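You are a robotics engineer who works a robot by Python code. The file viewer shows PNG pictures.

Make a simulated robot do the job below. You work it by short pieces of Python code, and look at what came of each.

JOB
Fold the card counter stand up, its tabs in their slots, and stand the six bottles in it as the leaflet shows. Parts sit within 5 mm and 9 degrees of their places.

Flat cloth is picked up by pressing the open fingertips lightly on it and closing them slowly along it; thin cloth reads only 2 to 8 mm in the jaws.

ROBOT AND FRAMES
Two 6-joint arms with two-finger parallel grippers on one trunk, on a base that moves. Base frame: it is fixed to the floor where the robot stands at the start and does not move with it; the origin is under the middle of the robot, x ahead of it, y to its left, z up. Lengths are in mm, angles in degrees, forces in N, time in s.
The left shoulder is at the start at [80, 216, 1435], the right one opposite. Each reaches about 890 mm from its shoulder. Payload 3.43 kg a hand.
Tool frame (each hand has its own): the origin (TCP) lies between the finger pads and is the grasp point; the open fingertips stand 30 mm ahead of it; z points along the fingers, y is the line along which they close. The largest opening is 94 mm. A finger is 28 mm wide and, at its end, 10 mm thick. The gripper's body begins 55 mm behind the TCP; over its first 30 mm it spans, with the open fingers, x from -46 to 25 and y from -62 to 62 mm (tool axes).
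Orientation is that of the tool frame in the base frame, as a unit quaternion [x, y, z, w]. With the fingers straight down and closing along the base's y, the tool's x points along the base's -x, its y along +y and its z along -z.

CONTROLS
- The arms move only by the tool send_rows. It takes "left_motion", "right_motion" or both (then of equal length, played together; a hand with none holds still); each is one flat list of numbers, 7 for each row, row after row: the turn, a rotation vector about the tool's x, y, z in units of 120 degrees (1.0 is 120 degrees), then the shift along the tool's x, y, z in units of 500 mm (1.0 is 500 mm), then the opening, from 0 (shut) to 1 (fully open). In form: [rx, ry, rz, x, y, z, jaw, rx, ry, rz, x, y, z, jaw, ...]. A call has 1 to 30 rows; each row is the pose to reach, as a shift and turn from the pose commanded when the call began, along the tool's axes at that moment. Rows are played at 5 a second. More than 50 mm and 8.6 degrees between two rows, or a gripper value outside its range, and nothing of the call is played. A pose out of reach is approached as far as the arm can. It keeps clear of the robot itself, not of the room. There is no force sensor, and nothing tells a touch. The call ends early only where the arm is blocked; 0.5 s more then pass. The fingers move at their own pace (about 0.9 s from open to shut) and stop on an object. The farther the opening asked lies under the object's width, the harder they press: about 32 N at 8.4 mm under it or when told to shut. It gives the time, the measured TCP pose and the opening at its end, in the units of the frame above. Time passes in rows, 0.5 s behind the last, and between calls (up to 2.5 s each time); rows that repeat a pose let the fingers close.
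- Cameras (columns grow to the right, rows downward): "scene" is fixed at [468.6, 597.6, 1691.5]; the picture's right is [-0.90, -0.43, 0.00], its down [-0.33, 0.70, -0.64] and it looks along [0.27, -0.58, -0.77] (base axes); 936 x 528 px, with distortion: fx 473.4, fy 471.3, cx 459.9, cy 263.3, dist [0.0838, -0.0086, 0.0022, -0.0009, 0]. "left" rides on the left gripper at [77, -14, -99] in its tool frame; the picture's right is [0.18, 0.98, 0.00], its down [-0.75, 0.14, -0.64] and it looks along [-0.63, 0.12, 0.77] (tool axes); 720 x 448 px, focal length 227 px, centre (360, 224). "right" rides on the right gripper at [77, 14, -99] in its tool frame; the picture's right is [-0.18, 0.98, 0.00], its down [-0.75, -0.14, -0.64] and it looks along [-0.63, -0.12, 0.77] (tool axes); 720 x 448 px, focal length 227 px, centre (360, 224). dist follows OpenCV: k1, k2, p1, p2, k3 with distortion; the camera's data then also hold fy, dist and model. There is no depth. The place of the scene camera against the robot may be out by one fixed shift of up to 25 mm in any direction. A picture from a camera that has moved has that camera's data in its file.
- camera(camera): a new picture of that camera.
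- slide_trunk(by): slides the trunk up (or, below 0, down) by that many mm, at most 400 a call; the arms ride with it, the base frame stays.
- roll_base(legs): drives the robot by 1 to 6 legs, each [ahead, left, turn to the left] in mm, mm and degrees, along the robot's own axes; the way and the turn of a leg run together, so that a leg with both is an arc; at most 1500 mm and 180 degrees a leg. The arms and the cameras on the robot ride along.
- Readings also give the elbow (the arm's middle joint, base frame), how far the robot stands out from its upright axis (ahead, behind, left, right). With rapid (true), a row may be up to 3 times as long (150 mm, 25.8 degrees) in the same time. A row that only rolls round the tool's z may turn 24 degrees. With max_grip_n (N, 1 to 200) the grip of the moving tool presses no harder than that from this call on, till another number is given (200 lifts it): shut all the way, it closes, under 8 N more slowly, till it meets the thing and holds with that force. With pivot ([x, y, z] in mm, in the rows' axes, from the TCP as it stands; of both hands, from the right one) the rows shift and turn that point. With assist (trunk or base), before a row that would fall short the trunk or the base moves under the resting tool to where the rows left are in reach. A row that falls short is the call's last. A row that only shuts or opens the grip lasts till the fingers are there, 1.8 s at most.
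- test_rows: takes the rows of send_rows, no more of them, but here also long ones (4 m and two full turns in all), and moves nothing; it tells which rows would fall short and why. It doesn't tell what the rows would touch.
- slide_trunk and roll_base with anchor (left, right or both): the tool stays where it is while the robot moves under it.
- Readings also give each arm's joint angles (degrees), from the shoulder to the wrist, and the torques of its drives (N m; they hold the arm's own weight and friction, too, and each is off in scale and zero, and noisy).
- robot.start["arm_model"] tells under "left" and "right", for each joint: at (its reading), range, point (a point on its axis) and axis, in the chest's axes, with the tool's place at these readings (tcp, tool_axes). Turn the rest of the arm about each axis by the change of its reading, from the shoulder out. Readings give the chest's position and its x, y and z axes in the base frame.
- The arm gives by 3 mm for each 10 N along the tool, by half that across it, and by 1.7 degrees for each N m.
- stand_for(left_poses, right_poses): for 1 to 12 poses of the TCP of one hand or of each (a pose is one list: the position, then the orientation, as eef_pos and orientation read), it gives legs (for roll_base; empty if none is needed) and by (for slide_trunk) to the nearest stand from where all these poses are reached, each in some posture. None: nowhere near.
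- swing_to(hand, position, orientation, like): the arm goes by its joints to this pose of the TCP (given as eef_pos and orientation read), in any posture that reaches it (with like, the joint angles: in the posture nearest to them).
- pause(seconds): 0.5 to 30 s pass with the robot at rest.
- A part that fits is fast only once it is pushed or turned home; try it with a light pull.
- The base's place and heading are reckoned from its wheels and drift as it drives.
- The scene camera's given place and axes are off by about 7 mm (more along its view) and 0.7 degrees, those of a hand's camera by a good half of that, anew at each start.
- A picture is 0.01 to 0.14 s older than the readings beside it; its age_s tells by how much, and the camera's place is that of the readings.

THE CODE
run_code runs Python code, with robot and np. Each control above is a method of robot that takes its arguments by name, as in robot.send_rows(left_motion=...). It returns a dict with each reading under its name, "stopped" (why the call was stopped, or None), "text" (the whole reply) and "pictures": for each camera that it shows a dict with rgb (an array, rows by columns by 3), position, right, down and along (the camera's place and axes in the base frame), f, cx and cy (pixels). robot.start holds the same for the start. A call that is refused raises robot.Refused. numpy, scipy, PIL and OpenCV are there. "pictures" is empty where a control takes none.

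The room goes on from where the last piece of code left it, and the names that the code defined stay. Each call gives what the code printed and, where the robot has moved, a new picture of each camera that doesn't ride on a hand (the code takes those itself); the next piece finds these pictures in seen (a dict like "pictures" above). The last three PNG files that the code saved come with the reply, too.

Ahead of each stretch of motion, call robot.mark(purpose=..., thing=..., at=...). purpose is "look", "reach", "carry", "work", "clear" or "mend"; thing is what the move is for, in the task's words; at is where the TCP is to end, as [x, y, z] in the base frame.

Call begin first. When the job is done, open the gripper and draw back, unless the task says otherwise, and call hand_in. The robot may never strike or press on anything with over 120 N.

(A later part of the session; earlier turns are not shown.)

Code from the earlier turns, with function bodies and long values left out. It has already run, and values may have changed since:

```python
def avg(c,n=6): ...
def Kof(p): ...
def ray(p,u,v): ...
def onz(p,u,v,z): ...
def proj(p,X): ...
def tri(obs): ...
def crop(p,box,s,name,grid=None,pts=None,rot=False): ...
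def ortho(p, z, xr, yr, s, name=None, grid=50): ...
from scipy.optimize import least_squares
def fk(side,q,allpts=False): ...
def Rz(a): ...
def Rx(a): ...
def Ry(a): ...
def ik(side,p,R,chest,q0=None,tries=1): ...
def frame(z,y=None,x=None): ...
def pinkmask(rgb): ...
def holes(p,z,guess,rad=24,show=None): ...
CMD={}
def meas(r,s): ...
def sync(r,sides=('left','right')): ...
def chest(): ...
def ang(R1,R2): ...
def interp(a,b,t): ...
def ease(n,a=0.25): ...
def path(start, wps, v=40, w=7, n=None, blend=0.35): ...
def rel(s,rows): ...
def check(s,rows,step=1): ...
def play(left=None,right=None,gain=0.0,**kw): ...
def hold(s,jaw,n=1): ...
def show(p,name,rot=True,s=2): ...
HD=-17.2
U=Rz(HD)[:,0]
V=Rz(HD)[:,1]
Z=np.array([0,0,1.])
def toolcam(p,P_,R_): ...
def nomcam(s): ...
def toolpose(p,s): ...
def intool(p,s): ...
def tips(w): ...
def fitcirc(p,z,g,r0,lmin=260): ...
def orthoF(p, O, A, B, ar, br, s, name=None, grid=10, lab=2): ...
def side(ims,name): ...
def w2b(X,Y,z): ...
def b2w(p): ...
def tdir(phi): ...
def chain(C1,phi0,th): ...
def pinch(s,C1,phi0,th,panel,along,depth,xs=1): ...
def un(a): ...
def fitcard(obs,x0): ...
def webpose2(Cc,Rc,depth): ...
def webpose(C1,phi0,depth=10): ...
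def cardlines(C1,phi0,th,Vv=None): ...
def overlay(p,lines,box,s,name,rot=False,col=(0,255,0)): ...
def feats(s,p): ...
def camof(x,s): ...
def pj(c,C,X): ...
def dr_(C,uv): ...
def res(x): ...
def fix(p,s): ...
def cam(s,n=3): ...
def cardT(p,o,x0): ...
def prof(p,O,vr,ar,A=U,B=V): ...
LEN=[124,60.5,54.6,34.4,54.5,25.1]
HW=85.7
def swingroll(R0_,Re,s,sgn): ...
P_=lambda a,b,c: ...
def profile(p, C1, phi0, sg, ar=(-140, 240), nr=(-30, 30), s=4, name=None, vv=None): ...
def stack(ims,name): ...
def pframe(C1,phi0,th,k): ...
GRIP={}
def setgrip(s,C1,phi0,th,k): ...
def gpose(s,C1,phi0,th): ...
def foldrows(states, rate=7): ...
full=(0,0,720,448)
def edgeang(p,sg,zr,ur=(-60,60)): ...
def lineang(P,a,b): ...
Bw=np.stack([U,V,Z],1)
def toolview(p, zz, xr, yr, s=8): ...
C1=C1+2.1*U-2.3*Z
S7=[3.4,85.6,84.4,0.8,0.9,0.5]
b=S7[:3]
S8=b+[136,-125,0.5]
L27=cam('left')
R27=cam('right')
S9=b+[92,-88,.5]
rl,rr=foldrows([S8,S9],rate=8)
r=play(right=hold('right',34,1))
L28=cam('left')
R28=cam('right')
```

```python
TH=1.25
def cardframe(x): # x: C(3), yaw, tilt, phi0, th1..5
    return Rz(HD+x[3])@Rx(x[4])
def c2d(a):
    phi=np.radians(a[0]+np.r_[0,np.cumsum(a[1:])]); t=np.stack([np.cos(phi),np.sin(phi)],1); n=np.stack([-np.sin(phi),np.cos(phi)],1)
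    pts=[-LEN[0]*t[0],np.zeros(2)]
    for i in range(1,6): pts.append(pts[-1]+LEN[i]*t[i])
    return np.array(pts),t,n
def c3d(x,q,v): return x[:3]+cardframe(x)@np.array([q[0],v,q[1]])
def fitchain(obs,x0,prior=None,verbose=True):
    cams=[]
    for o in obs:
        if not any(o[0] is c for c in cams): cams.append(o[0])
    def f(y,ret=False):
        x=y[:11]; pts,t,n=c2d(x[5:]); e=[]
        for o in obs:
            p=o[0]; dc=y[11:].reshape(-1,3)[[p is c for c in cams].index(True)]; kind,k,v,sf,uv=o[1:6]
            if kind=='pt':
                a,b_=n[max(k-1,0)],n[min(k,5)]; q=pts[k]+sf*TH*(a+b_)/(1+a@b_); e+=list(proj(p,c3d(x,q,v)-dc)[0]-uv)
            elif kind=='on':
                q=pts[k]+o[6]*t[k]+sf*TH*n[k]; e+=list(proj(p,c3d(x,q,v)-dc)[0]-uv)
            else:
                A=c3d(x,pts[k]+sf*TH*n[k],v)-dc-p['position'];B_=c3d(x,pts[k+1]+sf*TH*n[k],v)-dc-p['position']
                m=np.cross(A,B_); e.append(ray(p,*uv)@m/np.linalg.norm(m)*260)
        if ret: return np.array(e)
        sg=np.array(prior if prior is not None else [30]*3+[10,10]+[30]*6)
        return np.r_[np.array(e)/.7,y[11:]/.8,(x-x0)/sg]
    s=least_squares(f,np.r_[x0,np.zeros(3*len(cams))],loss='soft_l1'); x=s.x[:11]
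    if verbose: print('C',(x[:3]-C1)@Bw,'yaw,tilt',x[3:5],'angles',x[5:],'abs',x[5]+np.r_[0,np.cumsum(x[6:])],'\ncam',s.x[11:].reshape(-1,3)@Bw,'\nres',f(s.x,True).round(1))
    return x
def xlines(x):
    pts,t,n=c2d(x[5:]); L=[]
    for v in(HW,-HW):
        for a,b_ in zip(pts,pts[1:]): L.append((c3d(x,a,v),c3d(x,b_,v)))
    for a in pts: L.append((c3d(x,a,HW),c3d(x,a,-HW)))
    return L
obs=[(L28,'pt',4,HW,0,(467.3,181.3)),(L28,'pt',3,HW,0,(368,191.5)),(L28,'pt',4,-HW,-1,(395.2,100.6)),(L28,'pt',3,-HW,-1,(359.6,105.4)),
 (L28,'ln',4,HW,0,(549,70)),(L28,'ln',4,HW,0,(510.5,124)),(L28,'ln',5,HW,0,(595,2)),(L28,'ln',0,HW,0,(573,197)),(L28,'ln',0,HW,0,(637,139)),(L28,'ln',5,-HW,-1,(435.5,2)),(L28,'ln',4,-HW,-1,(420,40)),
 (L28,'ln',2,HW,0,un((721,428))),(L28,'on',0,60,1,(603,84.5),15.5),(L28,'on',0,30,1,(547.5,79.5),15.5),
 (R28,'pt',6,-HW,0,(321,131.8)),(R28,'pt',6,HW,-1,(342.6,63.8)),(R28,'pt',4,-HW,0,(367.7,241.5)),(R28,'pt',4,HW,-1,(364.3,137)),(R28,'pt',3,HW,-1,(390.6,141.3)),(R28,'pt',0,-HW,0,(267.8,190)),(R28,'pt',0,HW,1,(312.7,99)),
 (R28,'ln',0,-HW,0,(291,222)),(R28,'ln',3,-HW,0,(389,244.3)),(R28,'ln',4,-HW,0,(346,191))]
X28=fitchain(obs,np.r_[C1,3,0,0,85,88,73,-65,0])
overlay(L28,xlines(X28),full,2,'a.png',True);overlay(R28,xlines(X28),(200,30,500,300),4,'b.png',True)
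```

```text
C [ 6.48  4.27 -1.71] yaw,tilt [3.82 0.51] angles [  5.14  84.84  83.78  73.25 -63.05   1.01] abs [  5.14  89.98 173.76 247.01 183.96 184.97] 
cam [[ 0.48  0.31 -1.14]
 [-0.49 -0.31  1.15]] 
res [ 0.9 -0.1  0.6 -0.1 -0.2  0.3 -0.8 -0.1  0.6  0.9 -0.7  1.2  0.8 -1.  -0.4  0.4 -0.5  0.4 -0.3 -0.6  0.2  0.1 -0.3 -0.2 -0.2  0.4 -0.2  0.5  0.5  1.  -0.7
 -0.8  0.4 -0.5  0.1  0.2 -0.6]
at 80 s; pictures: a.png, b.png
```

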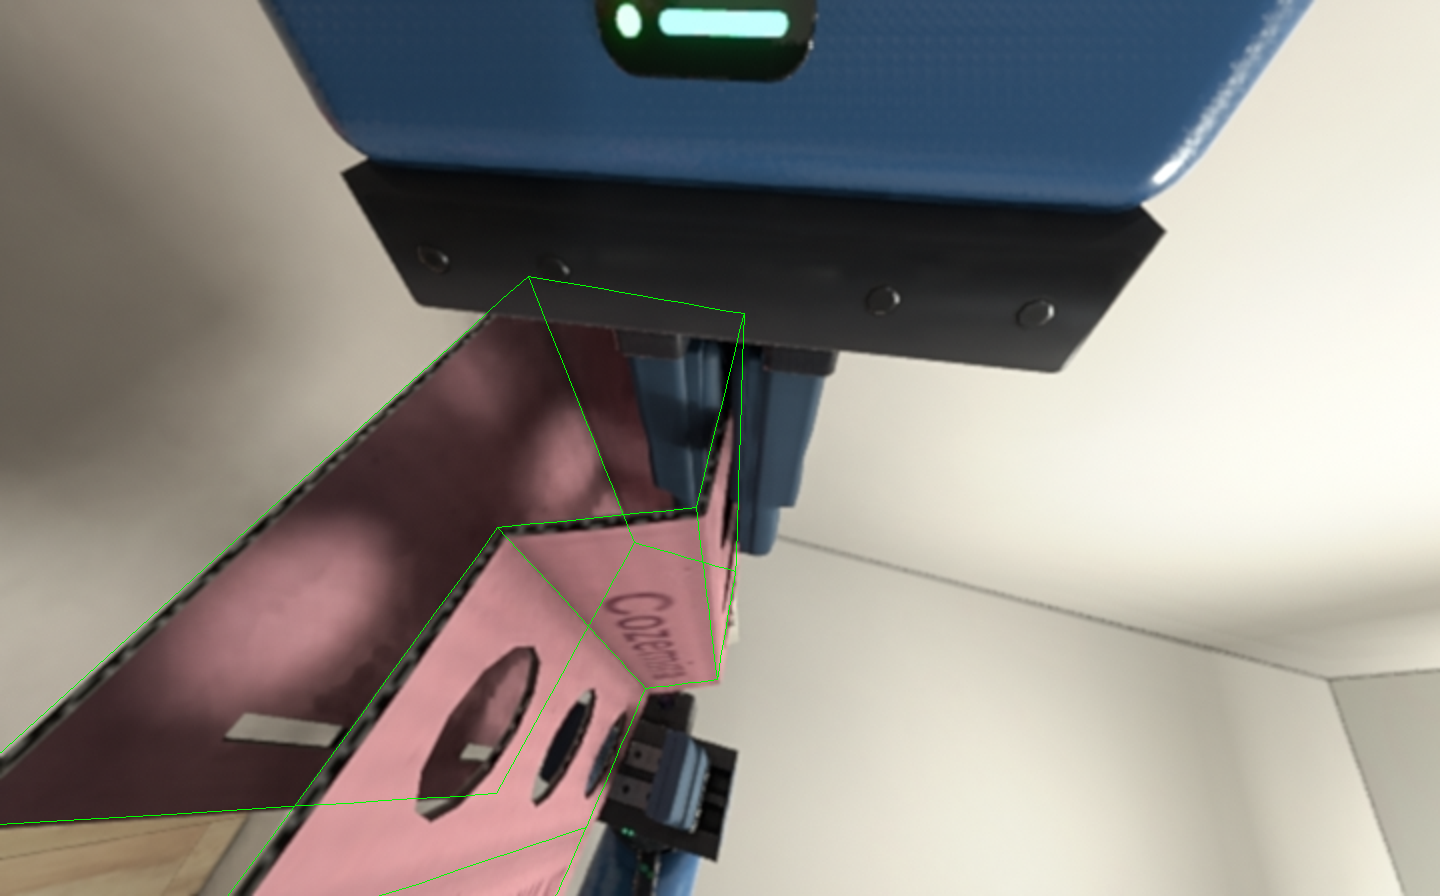

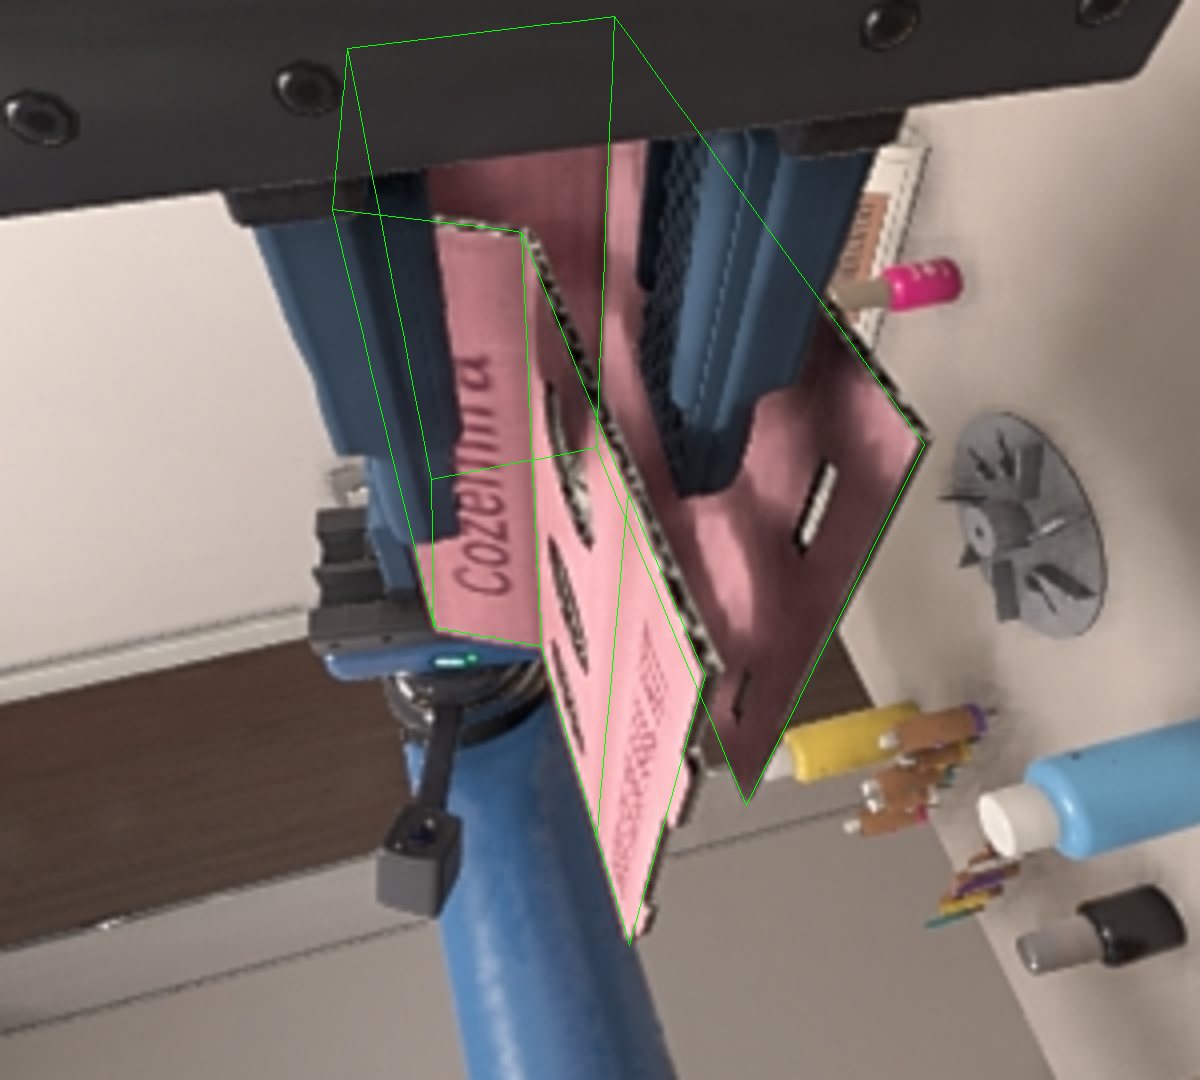

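```python
x=X28; F=cardframe(x); c2w=c3d(x,c2d(x[5:])[0][2],0)
Tr=Rz(HD)@F.T
piv=c3d(x,c2d(x[5:])[0][2],30)
pl=piv+Tr@(CMD['left'][0]-piv); Rl=Tr@CMD['left'][1]
print((L28['tcp']-CMD['left'][0])@Bw,(R28['tcp']-CMD['right'][0])@Bw)
C1=piv+Tr@(x[:3]-piv); S10=list(x[5:])
pr,Rr=pinch('right',C1,S10[0],S10[1:],4,29,20.5,1); pr=pr+Z*0.0
rl=path(CMD['left'],[[pl,Rl,0]],n=4); rr=path(CMD['right'],[[pr,Rr,22]],n=4)
r=play(left=rl,right=rr)
L29=cam('left');R29=cam('right')
setgrip('left',C1,S10[0],S10[1:],2); print(GRIP['left'])
overlay(L29,cardlines(C1,S10[0],S10[1:]),full,2,'a.png',True)
stack([toolview(R29,9.5,(-50,70),(-15,15),10),toolview(R29,9.5+171.4,(-50,70),(-15,15),10)],'b.png')
print((L29['tcp']-CMD['left'][0])@Bw,(R29['tcp']-CMD['right'][0])@Bw)
```

```text
[-0.44  0.75 -0.51] [-0.01 -0.46 -1.8 ]
left t 81.6 [ 756.2   45.4 1063.5] dp [-0.39 -1.09 -0.07] dr [-0.03  0.11 -0.01] jaw 6.7 q [7.1, 0.1, 0.0, 94.7, 91.4, -101.0, 11.5] tau [-0.53, 8.34, -0.22, 6.91, 1.34, 0.08, 0.08]
right t 81.6 [ 640.3  -75.8 1032.1] dp [ 0.82 -0.78 -0.34] dr [-0.13  0.05 -0.06] jaw 26.4 q [17.5, -12.2, 0.0, 101.5, 89.6, -107.3, -4.7] tau [-0.65, 5.52, -0.8, 6.71, 1.09, 0.18, 0.05]
(2, array([20.94, 55.5 , -1.13]), array([[ 1.  ,  0.01,  0.07],
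       [ 0.07, -0.  , -1.  ],
       [-0.01,  1.  , -0.  ]]))
[-0.44  0.81  0.54] [ 0.56 -0.46 -1.87]
at 82 s; pictures: scene, a.png, b.png
```

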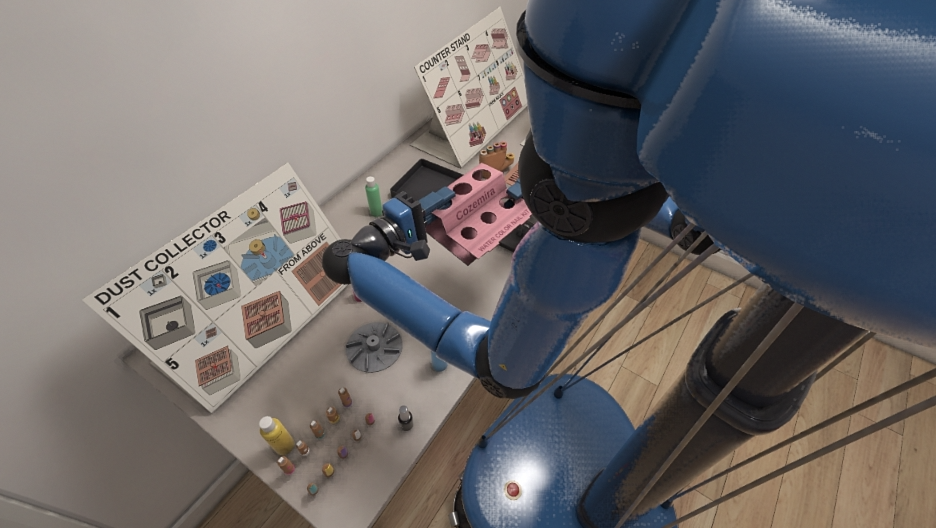

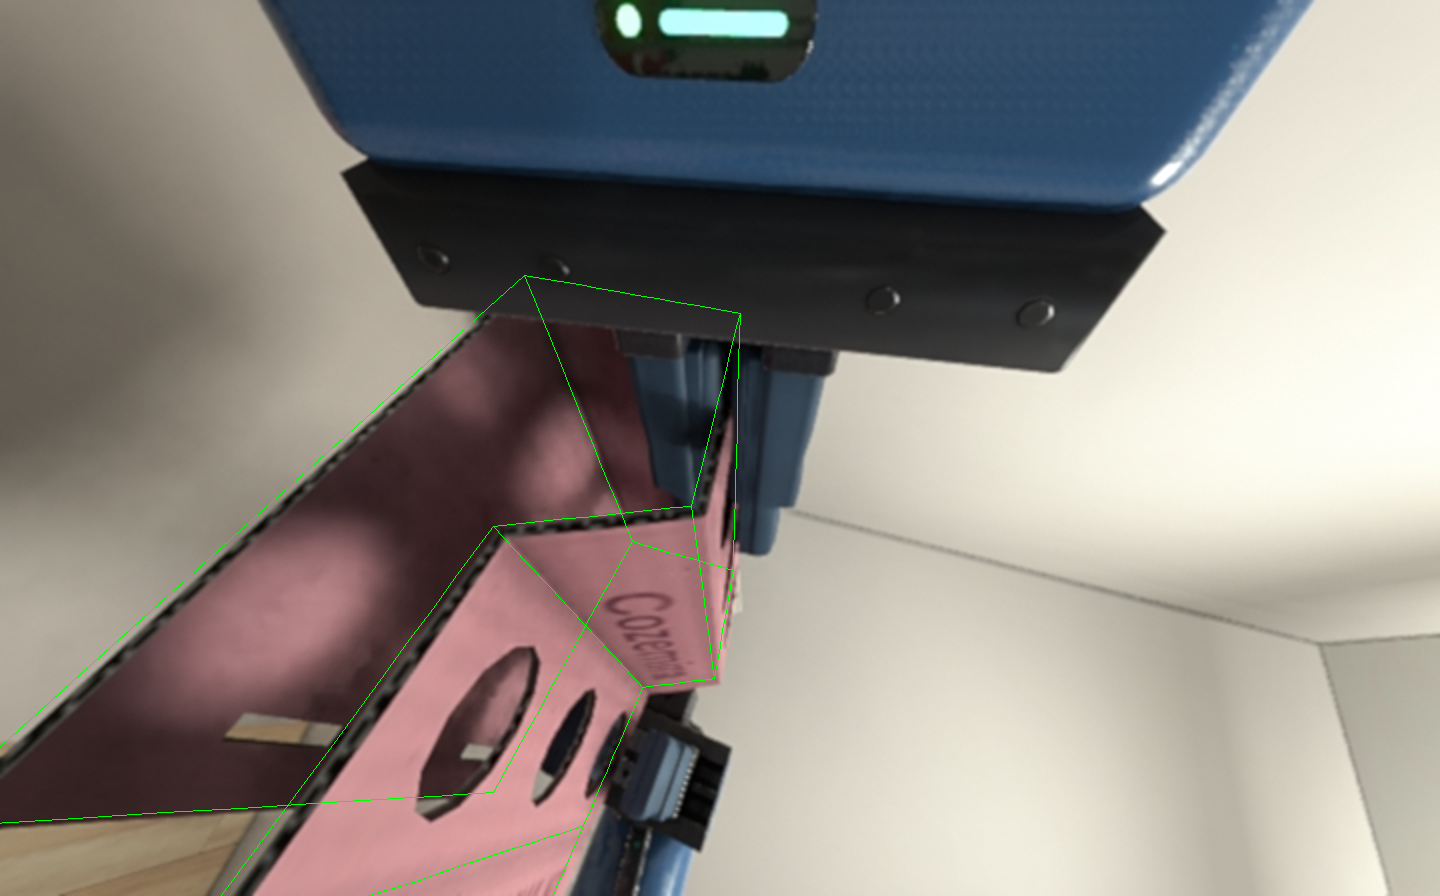

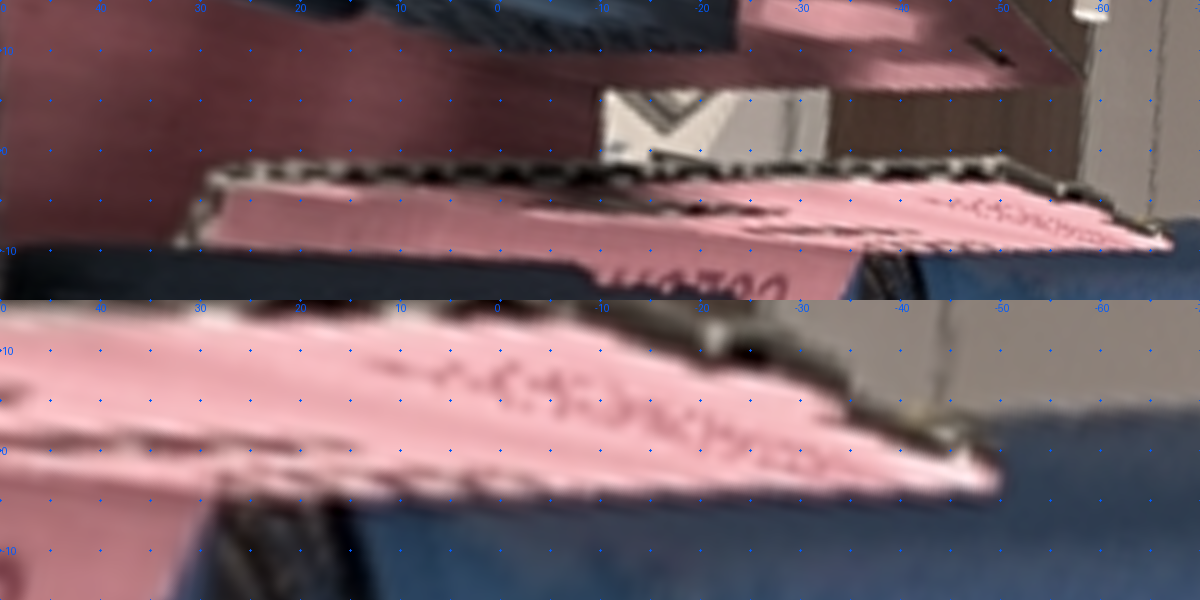

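```python
CMD['right'][0]=CMD['right'][0]-Z*1.2; C1=C1+Z*1.1+U*(-0.4)
pr,Rr=pinch('right',C1,S10[0],S10[1:],4,28.7,20.5,1)
print((pr-CMD['right'][0])@Bw)
r=play(right=[[pr,Rr,16],[pr,Rr,0],[pr,Rr,0],[pr,Rr,0]])
setgrip('left',C1,S10[0],S10[1:],2); setgrip('right',C1,S10[0],S10[1:],4)
b=S10[:3]
S11=b+[66,-138,1]
rl,rr=foldrows([S10,S11],rate=7.5)
check('right',rr)
robot.mark(purpose='work',thing='card counter stand',at=list(rr[-1][0]))
r=play(right=rr); print(r['left_joint torques'],r['left_gripper_width'])
L30=cam('left');R30=cam('right')
overlay(L30,cardlines(C1,S11[0],S11[1:]),full,2,'a.png',True)
stack([profile(L30,C1,0,1,(-130,30),(-20,120),6)],'b.png')
```

```text
[-0.1   0.    2.32]
right t 82.7 [ 639.1  -75.4 1035. ] dp [-0.28 -0.41  1.44] dr [-0.21  0.06  0.11] jaw 2.5 q [17.6, -12.2, 0.0, 102.1, 89.7, -107.5, -4.2] tau [-0.61, 5.29, -1.05, 6.78, 1.26, 0.14, 0.08]
right n 13 err 0.0 jump 8 min [  16.  -13.    0.  102.   90. -108.   -2.] max [  18.  -10.    0.  106.   92. -106.   84.] end [  16.  -10.    0.  105.   92. -106.   84.]
right t 85.6 [ 656.5  -80.9 1066.5] dp [-0.93 -0.33  0.91] dr [ 0.1  -0.21  0.22] jaw 2.5 q [16.5, -9.8, 0.0, 105.5, 91.8, -106.5, 84.1] tau [-0.9, 7.6, -0.71, 6.77, 0.71, 1.4, 0.08]
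[-2.07, 7.87, -0.05, 7.23, 1.69, -1.22, 0.12] 6.7
at 86 s; pictures: scene, a.png, b.png
```

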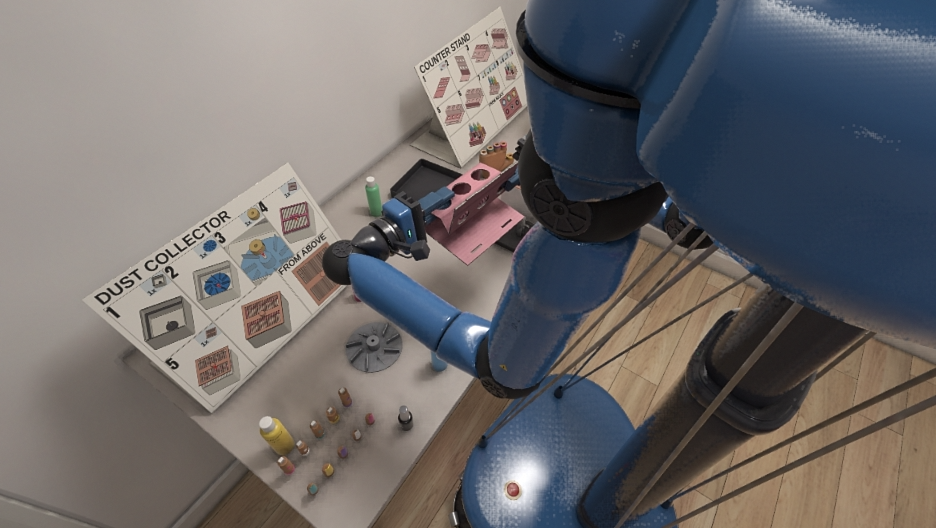

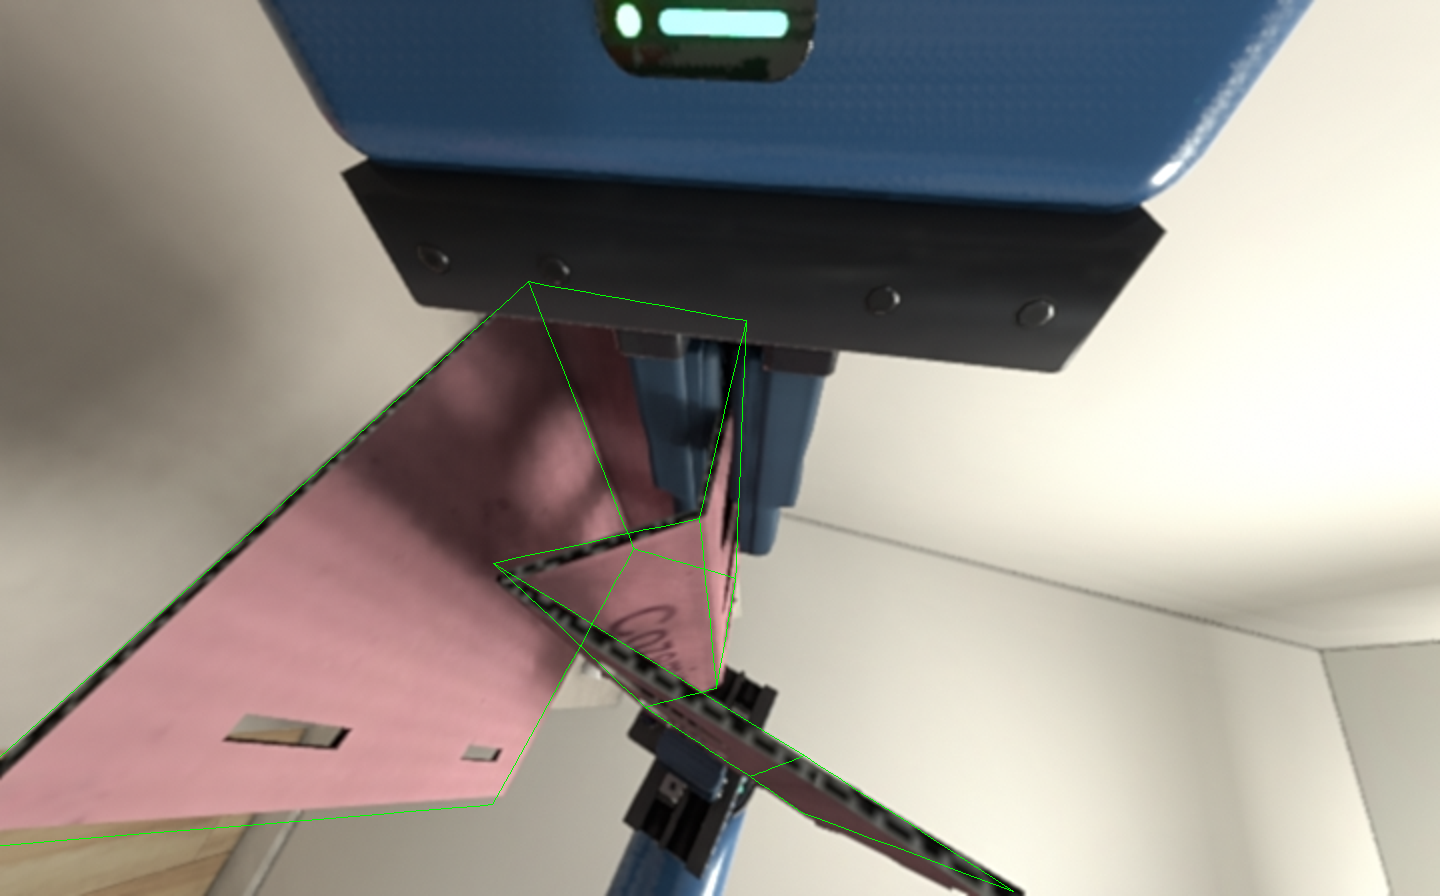

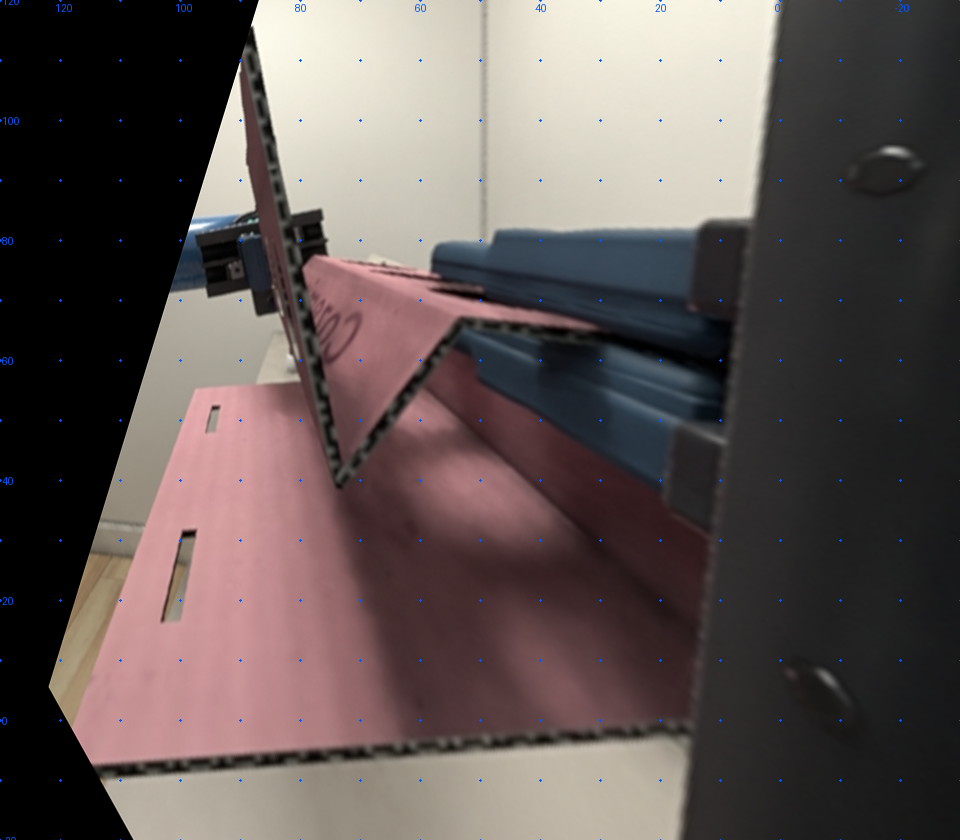

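```python
S12=b+[66,-146,1]
rl,rr=foldrows([S11,S12],rate=5)
r=play(right=rr); print(r['left_joint torques'],r['left_gripper_width'])
L31=cam('left');R31=cam('right')
stack([profile(L31,C1,0,1,(-130,30),(-20,120),6)],'b.png')
```

```text
right t 86.5 [ 659.7  -81.8 1067.7] dp [-1.52 -0.05  1.57] dr [0.3  0.18 0.23] jaw 2.5 q [16.3, -9.2, 0.0, 105.0, 92.0, -106.4, 92.4] tau [0.0, 7.12, -0.82, 6.74, 0.58, 1.49, 0.12]
[-2.62, 7.88, -0.21, 7.42, 1.79, -1.29, 0.08] 6.7
at 86 s; pictures: scene, b.png
```

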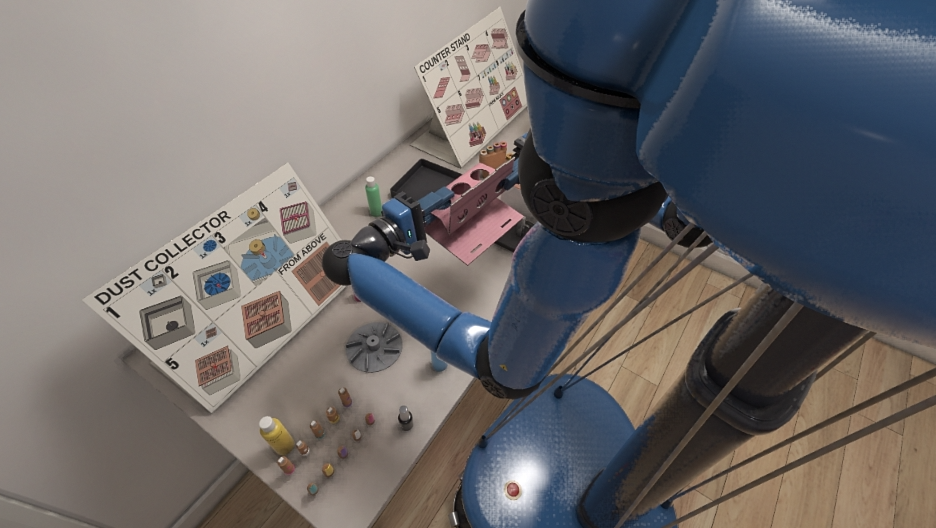

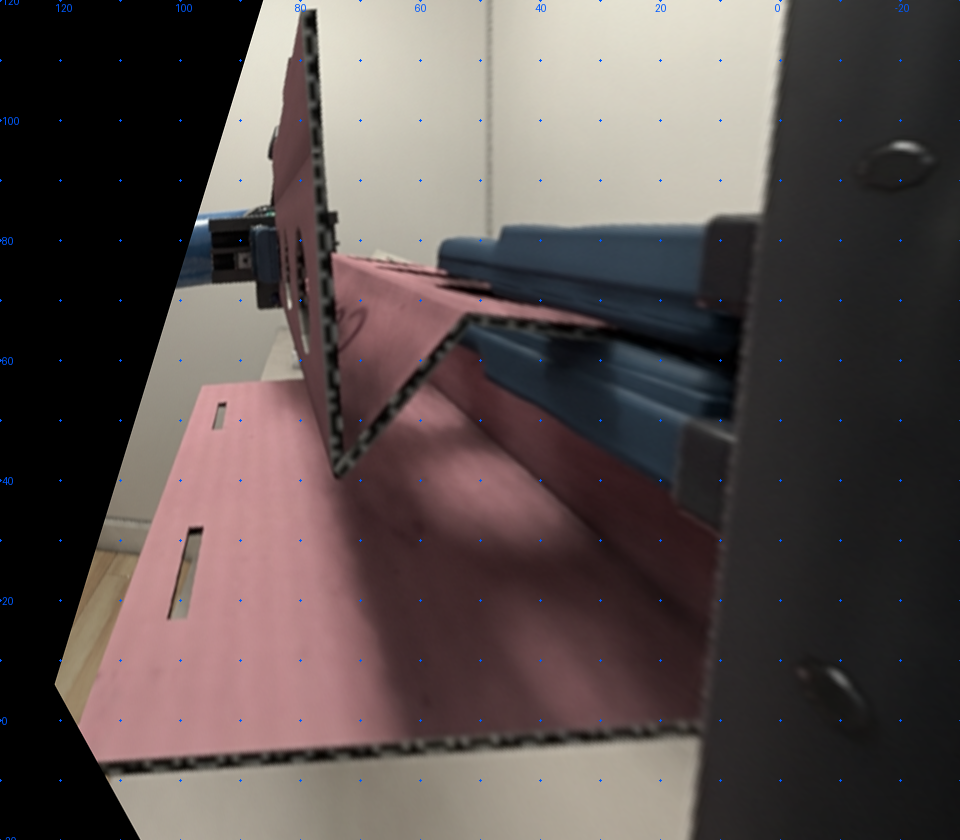

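```python
S13=b+[142,-90,1]
rl,rr=foldrows([S12,b+[80,-94,1],b+[118,-97,1],S13],rate=8)
check('right',rr)
r=play(right=rr); print(r['left_joint torques'],r['left_gripper_width'])
L32=cam('left');R32=cam('right')
overlay(L32,cardlines(C1,S13[0],S13[1:]),full,2,'a.png',True)
stack([profile(L32,C1,0,1,(-130,30),(-30,80),7)],'b.png')
overlay(R32,cardlines(C1,S13[0],S13[1:]),full,2,'c.png',True)
```

```text
right n 19 err 0.0 jump 9 min [  15.  -12.    0.   93.   89. -107.  -48.] max [  17.   -5.    0.  105.   92. -105.   90.] end [  15.   -5.    0.   93.   89. -105.  -48.]
right t 90.5 [ 684.2  -88.6 1021.7] dp [ 0.22  0.19 -0.95] dr [-0.54  0.08  0.72] jaw 2.5 q [15.0, -4.7, 0.0, 93.0, 89.0, -105.5, -47.8] tau [-0.46, 9.49, -1.15, 8.1, 2.09, 1.34, 0.06]
[-2.16, 5.49, -0.22, 6.15, 0.7, -1.21, 0.22] 6.7
at 91 s; pictures: scene, a.png, b.png, c.png
```

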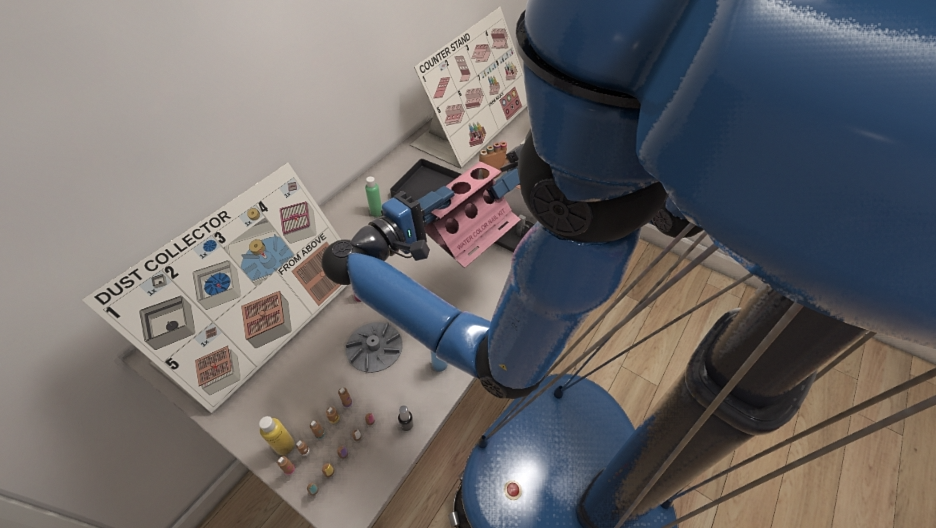

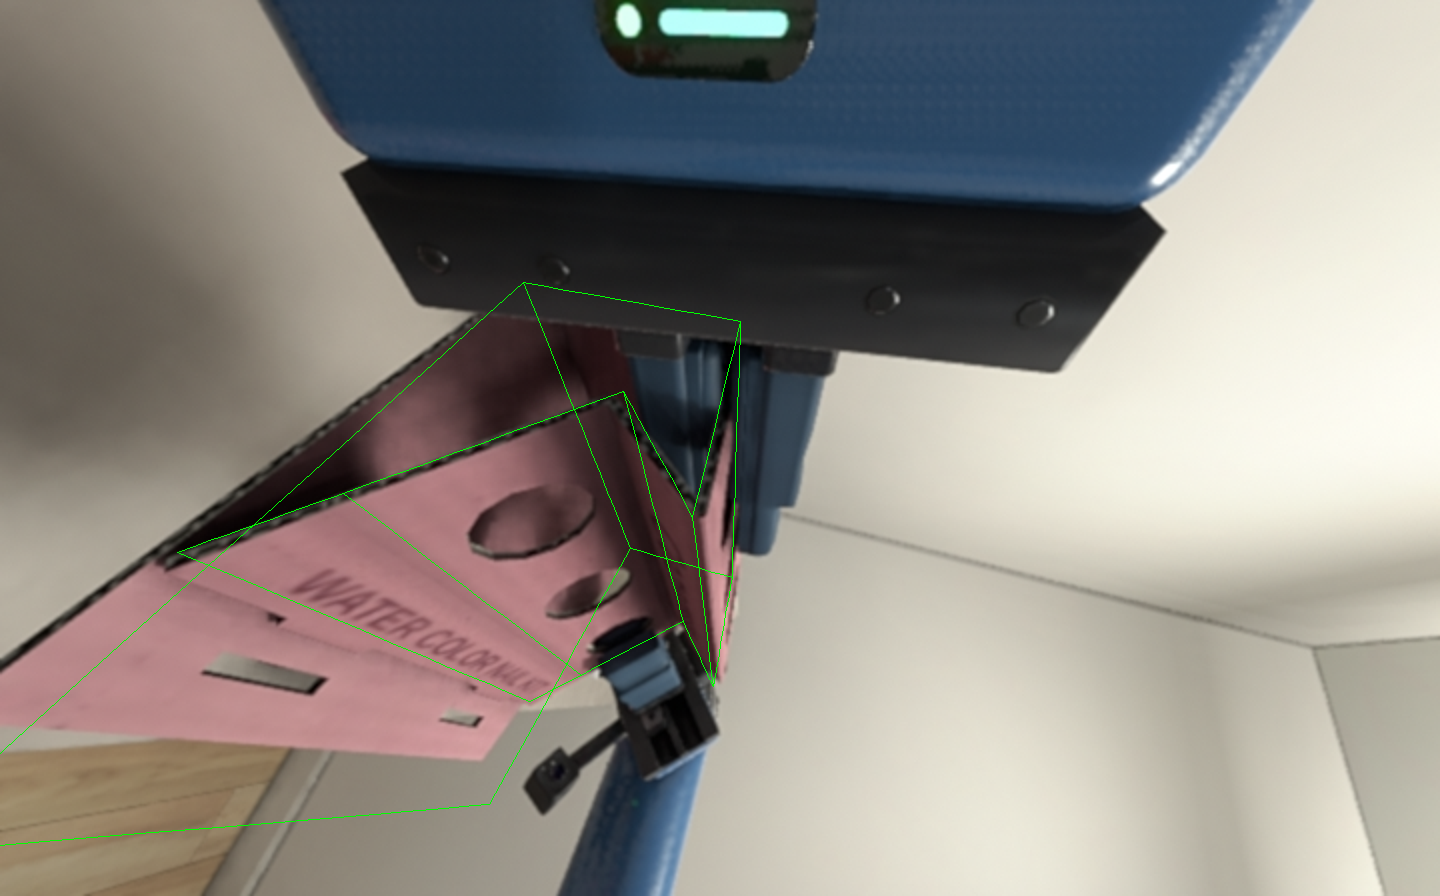

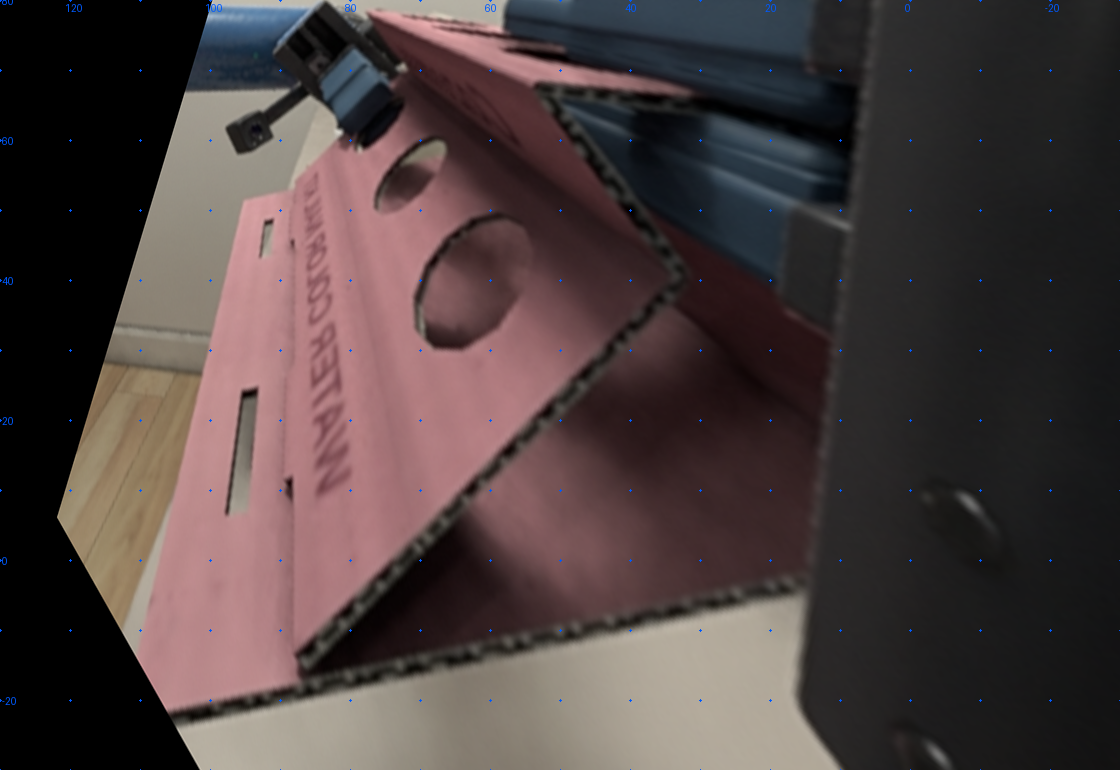

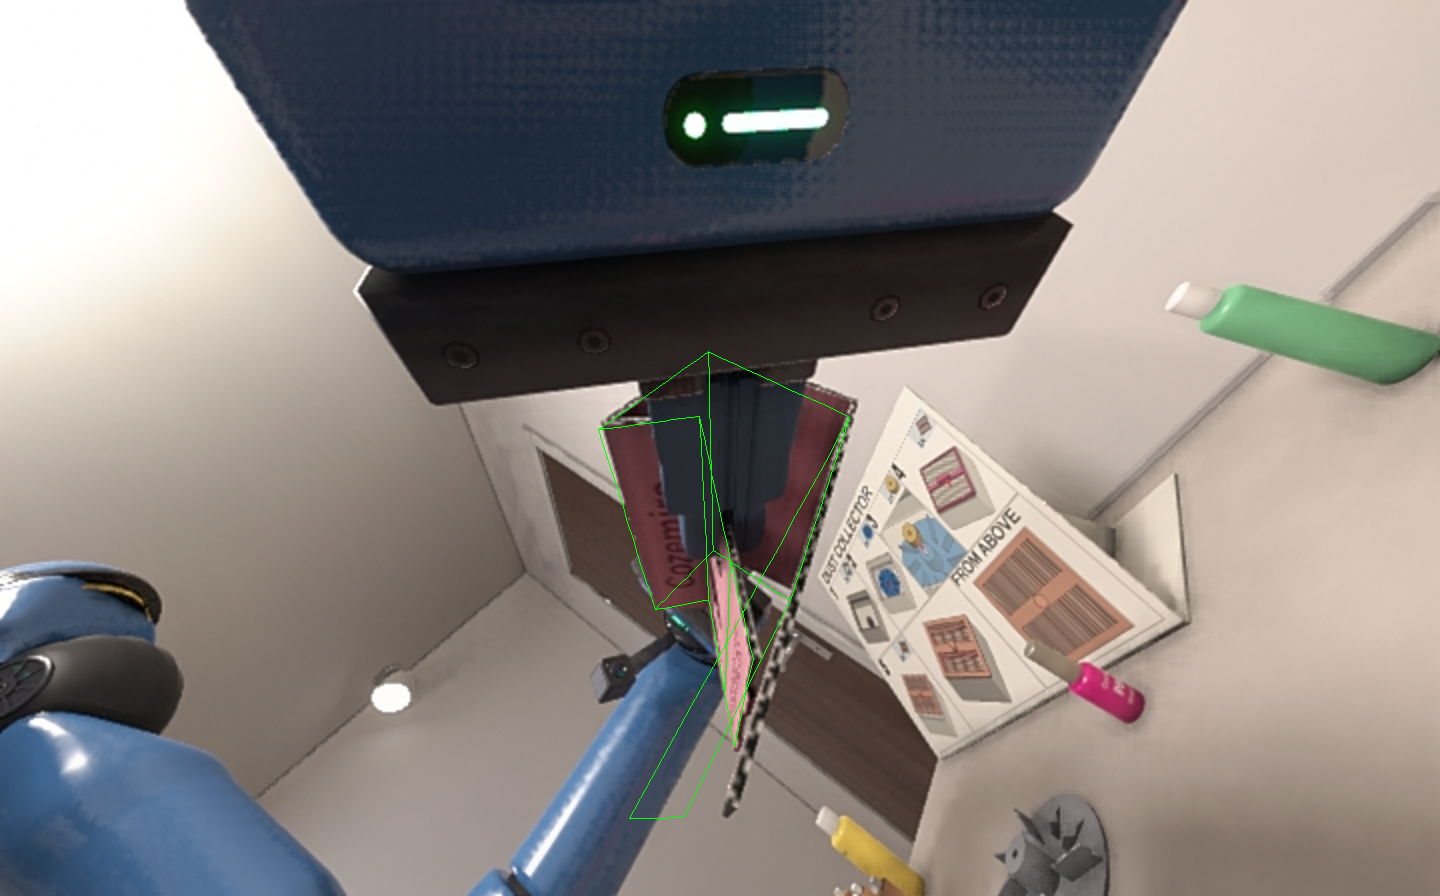

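```python
S14=b+[89,-88,1]
rl,rr=foldrows([S13,S14],rate=8)
k=len(rr)
for i in range(k): rl[i][0]=rl[i][0]+Z*15*(i+1)/k; rr[i][0]=rr[i][0]+Z*15*(i+1)/k
C1=C1+Z*15
r=play(left=rl,right=rr); print(r['left_joint torques'])
L33=cam('left')
p0,R0_,_=CMD['left']
pl,Rl=pinch('left',C1,S14[0],S14[1:],5,26.5,-14,1)
rl=hold('left',22,2)+path([p0,R0_,22],[[p0-R0_[:,2]*82,R0_,22,32],[pl+V*6,Rl,28,36],[pl,Rl,28,20]],blend=0.2)
check('left',rl)
robot.mark(purpose='reach',thing='card counter stand',at=list(pl-V*34))
r=play(left=rl)
L34=cam('left');R34=cam('right')
overlay(L34,cardlines(C1,S14[0],S14[1:]),full,2,'a.png',True)
stack([profile(L33,C1,0,1,(-150,30),(-20,80),6),profile(L34,C1,0,1,(-150,30),(-20,80),6)],'b.png')
overlay(R34,cardlines(C1,S14[0],S14[1:]),full,2,'c.png',True)
```

```text
left t 92.8 [ 755.7   46.1 1077.8] dp [-0.89 -0.39 -0.77] dr [-0.04  0.11 -0.16] jaw 6.7 q [7.1, 0.0, 0.0, 97.2, 92.0, -101.0, 14.1] tau [-0.29, 8.76, -0.07, 6.73, 1.09, 0.0, 0.07]
right t 92.8 [ 649.1  -77.8 1051.2] dp [ 0.97 -0.11  0.49] dr [-0.16 -0.13 -0.07] jaw 2.5 q [17.0, -11.1, 0.0, 104.0, 90.8, -106.8, 8.1] tau [-0.96, 4.97, -0.95, 7.41, 1.27, 0.29, 0.12]
[-0.29, 8.76, -0.07, 6.73, 1.09, 0.0, 0.07]
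left n 11 err 15.5 jump 6 min [   7.  -18.    0.   94.   91. -115.    7.] max [  28.    3.    0.  110.   93. -101.   14.] end [  27.  -18.    0.  110.   91. -115.    7.]
left t 96.0 [ 719.3  140.3 1064.7] dp [ 54.46 -12.26   9.68] dr [-0.21  1.05 -1.36] jaw 26.9 q [23.7, -7.7, 0.0, 103.0, 93.0, -115.2, 11.3] tau [-0.22, 5.53, -0.15, 6.81, 1.17, 0.06, 0.11]
at 96 s; pictures: scene, a.png, b.png, c.png
```

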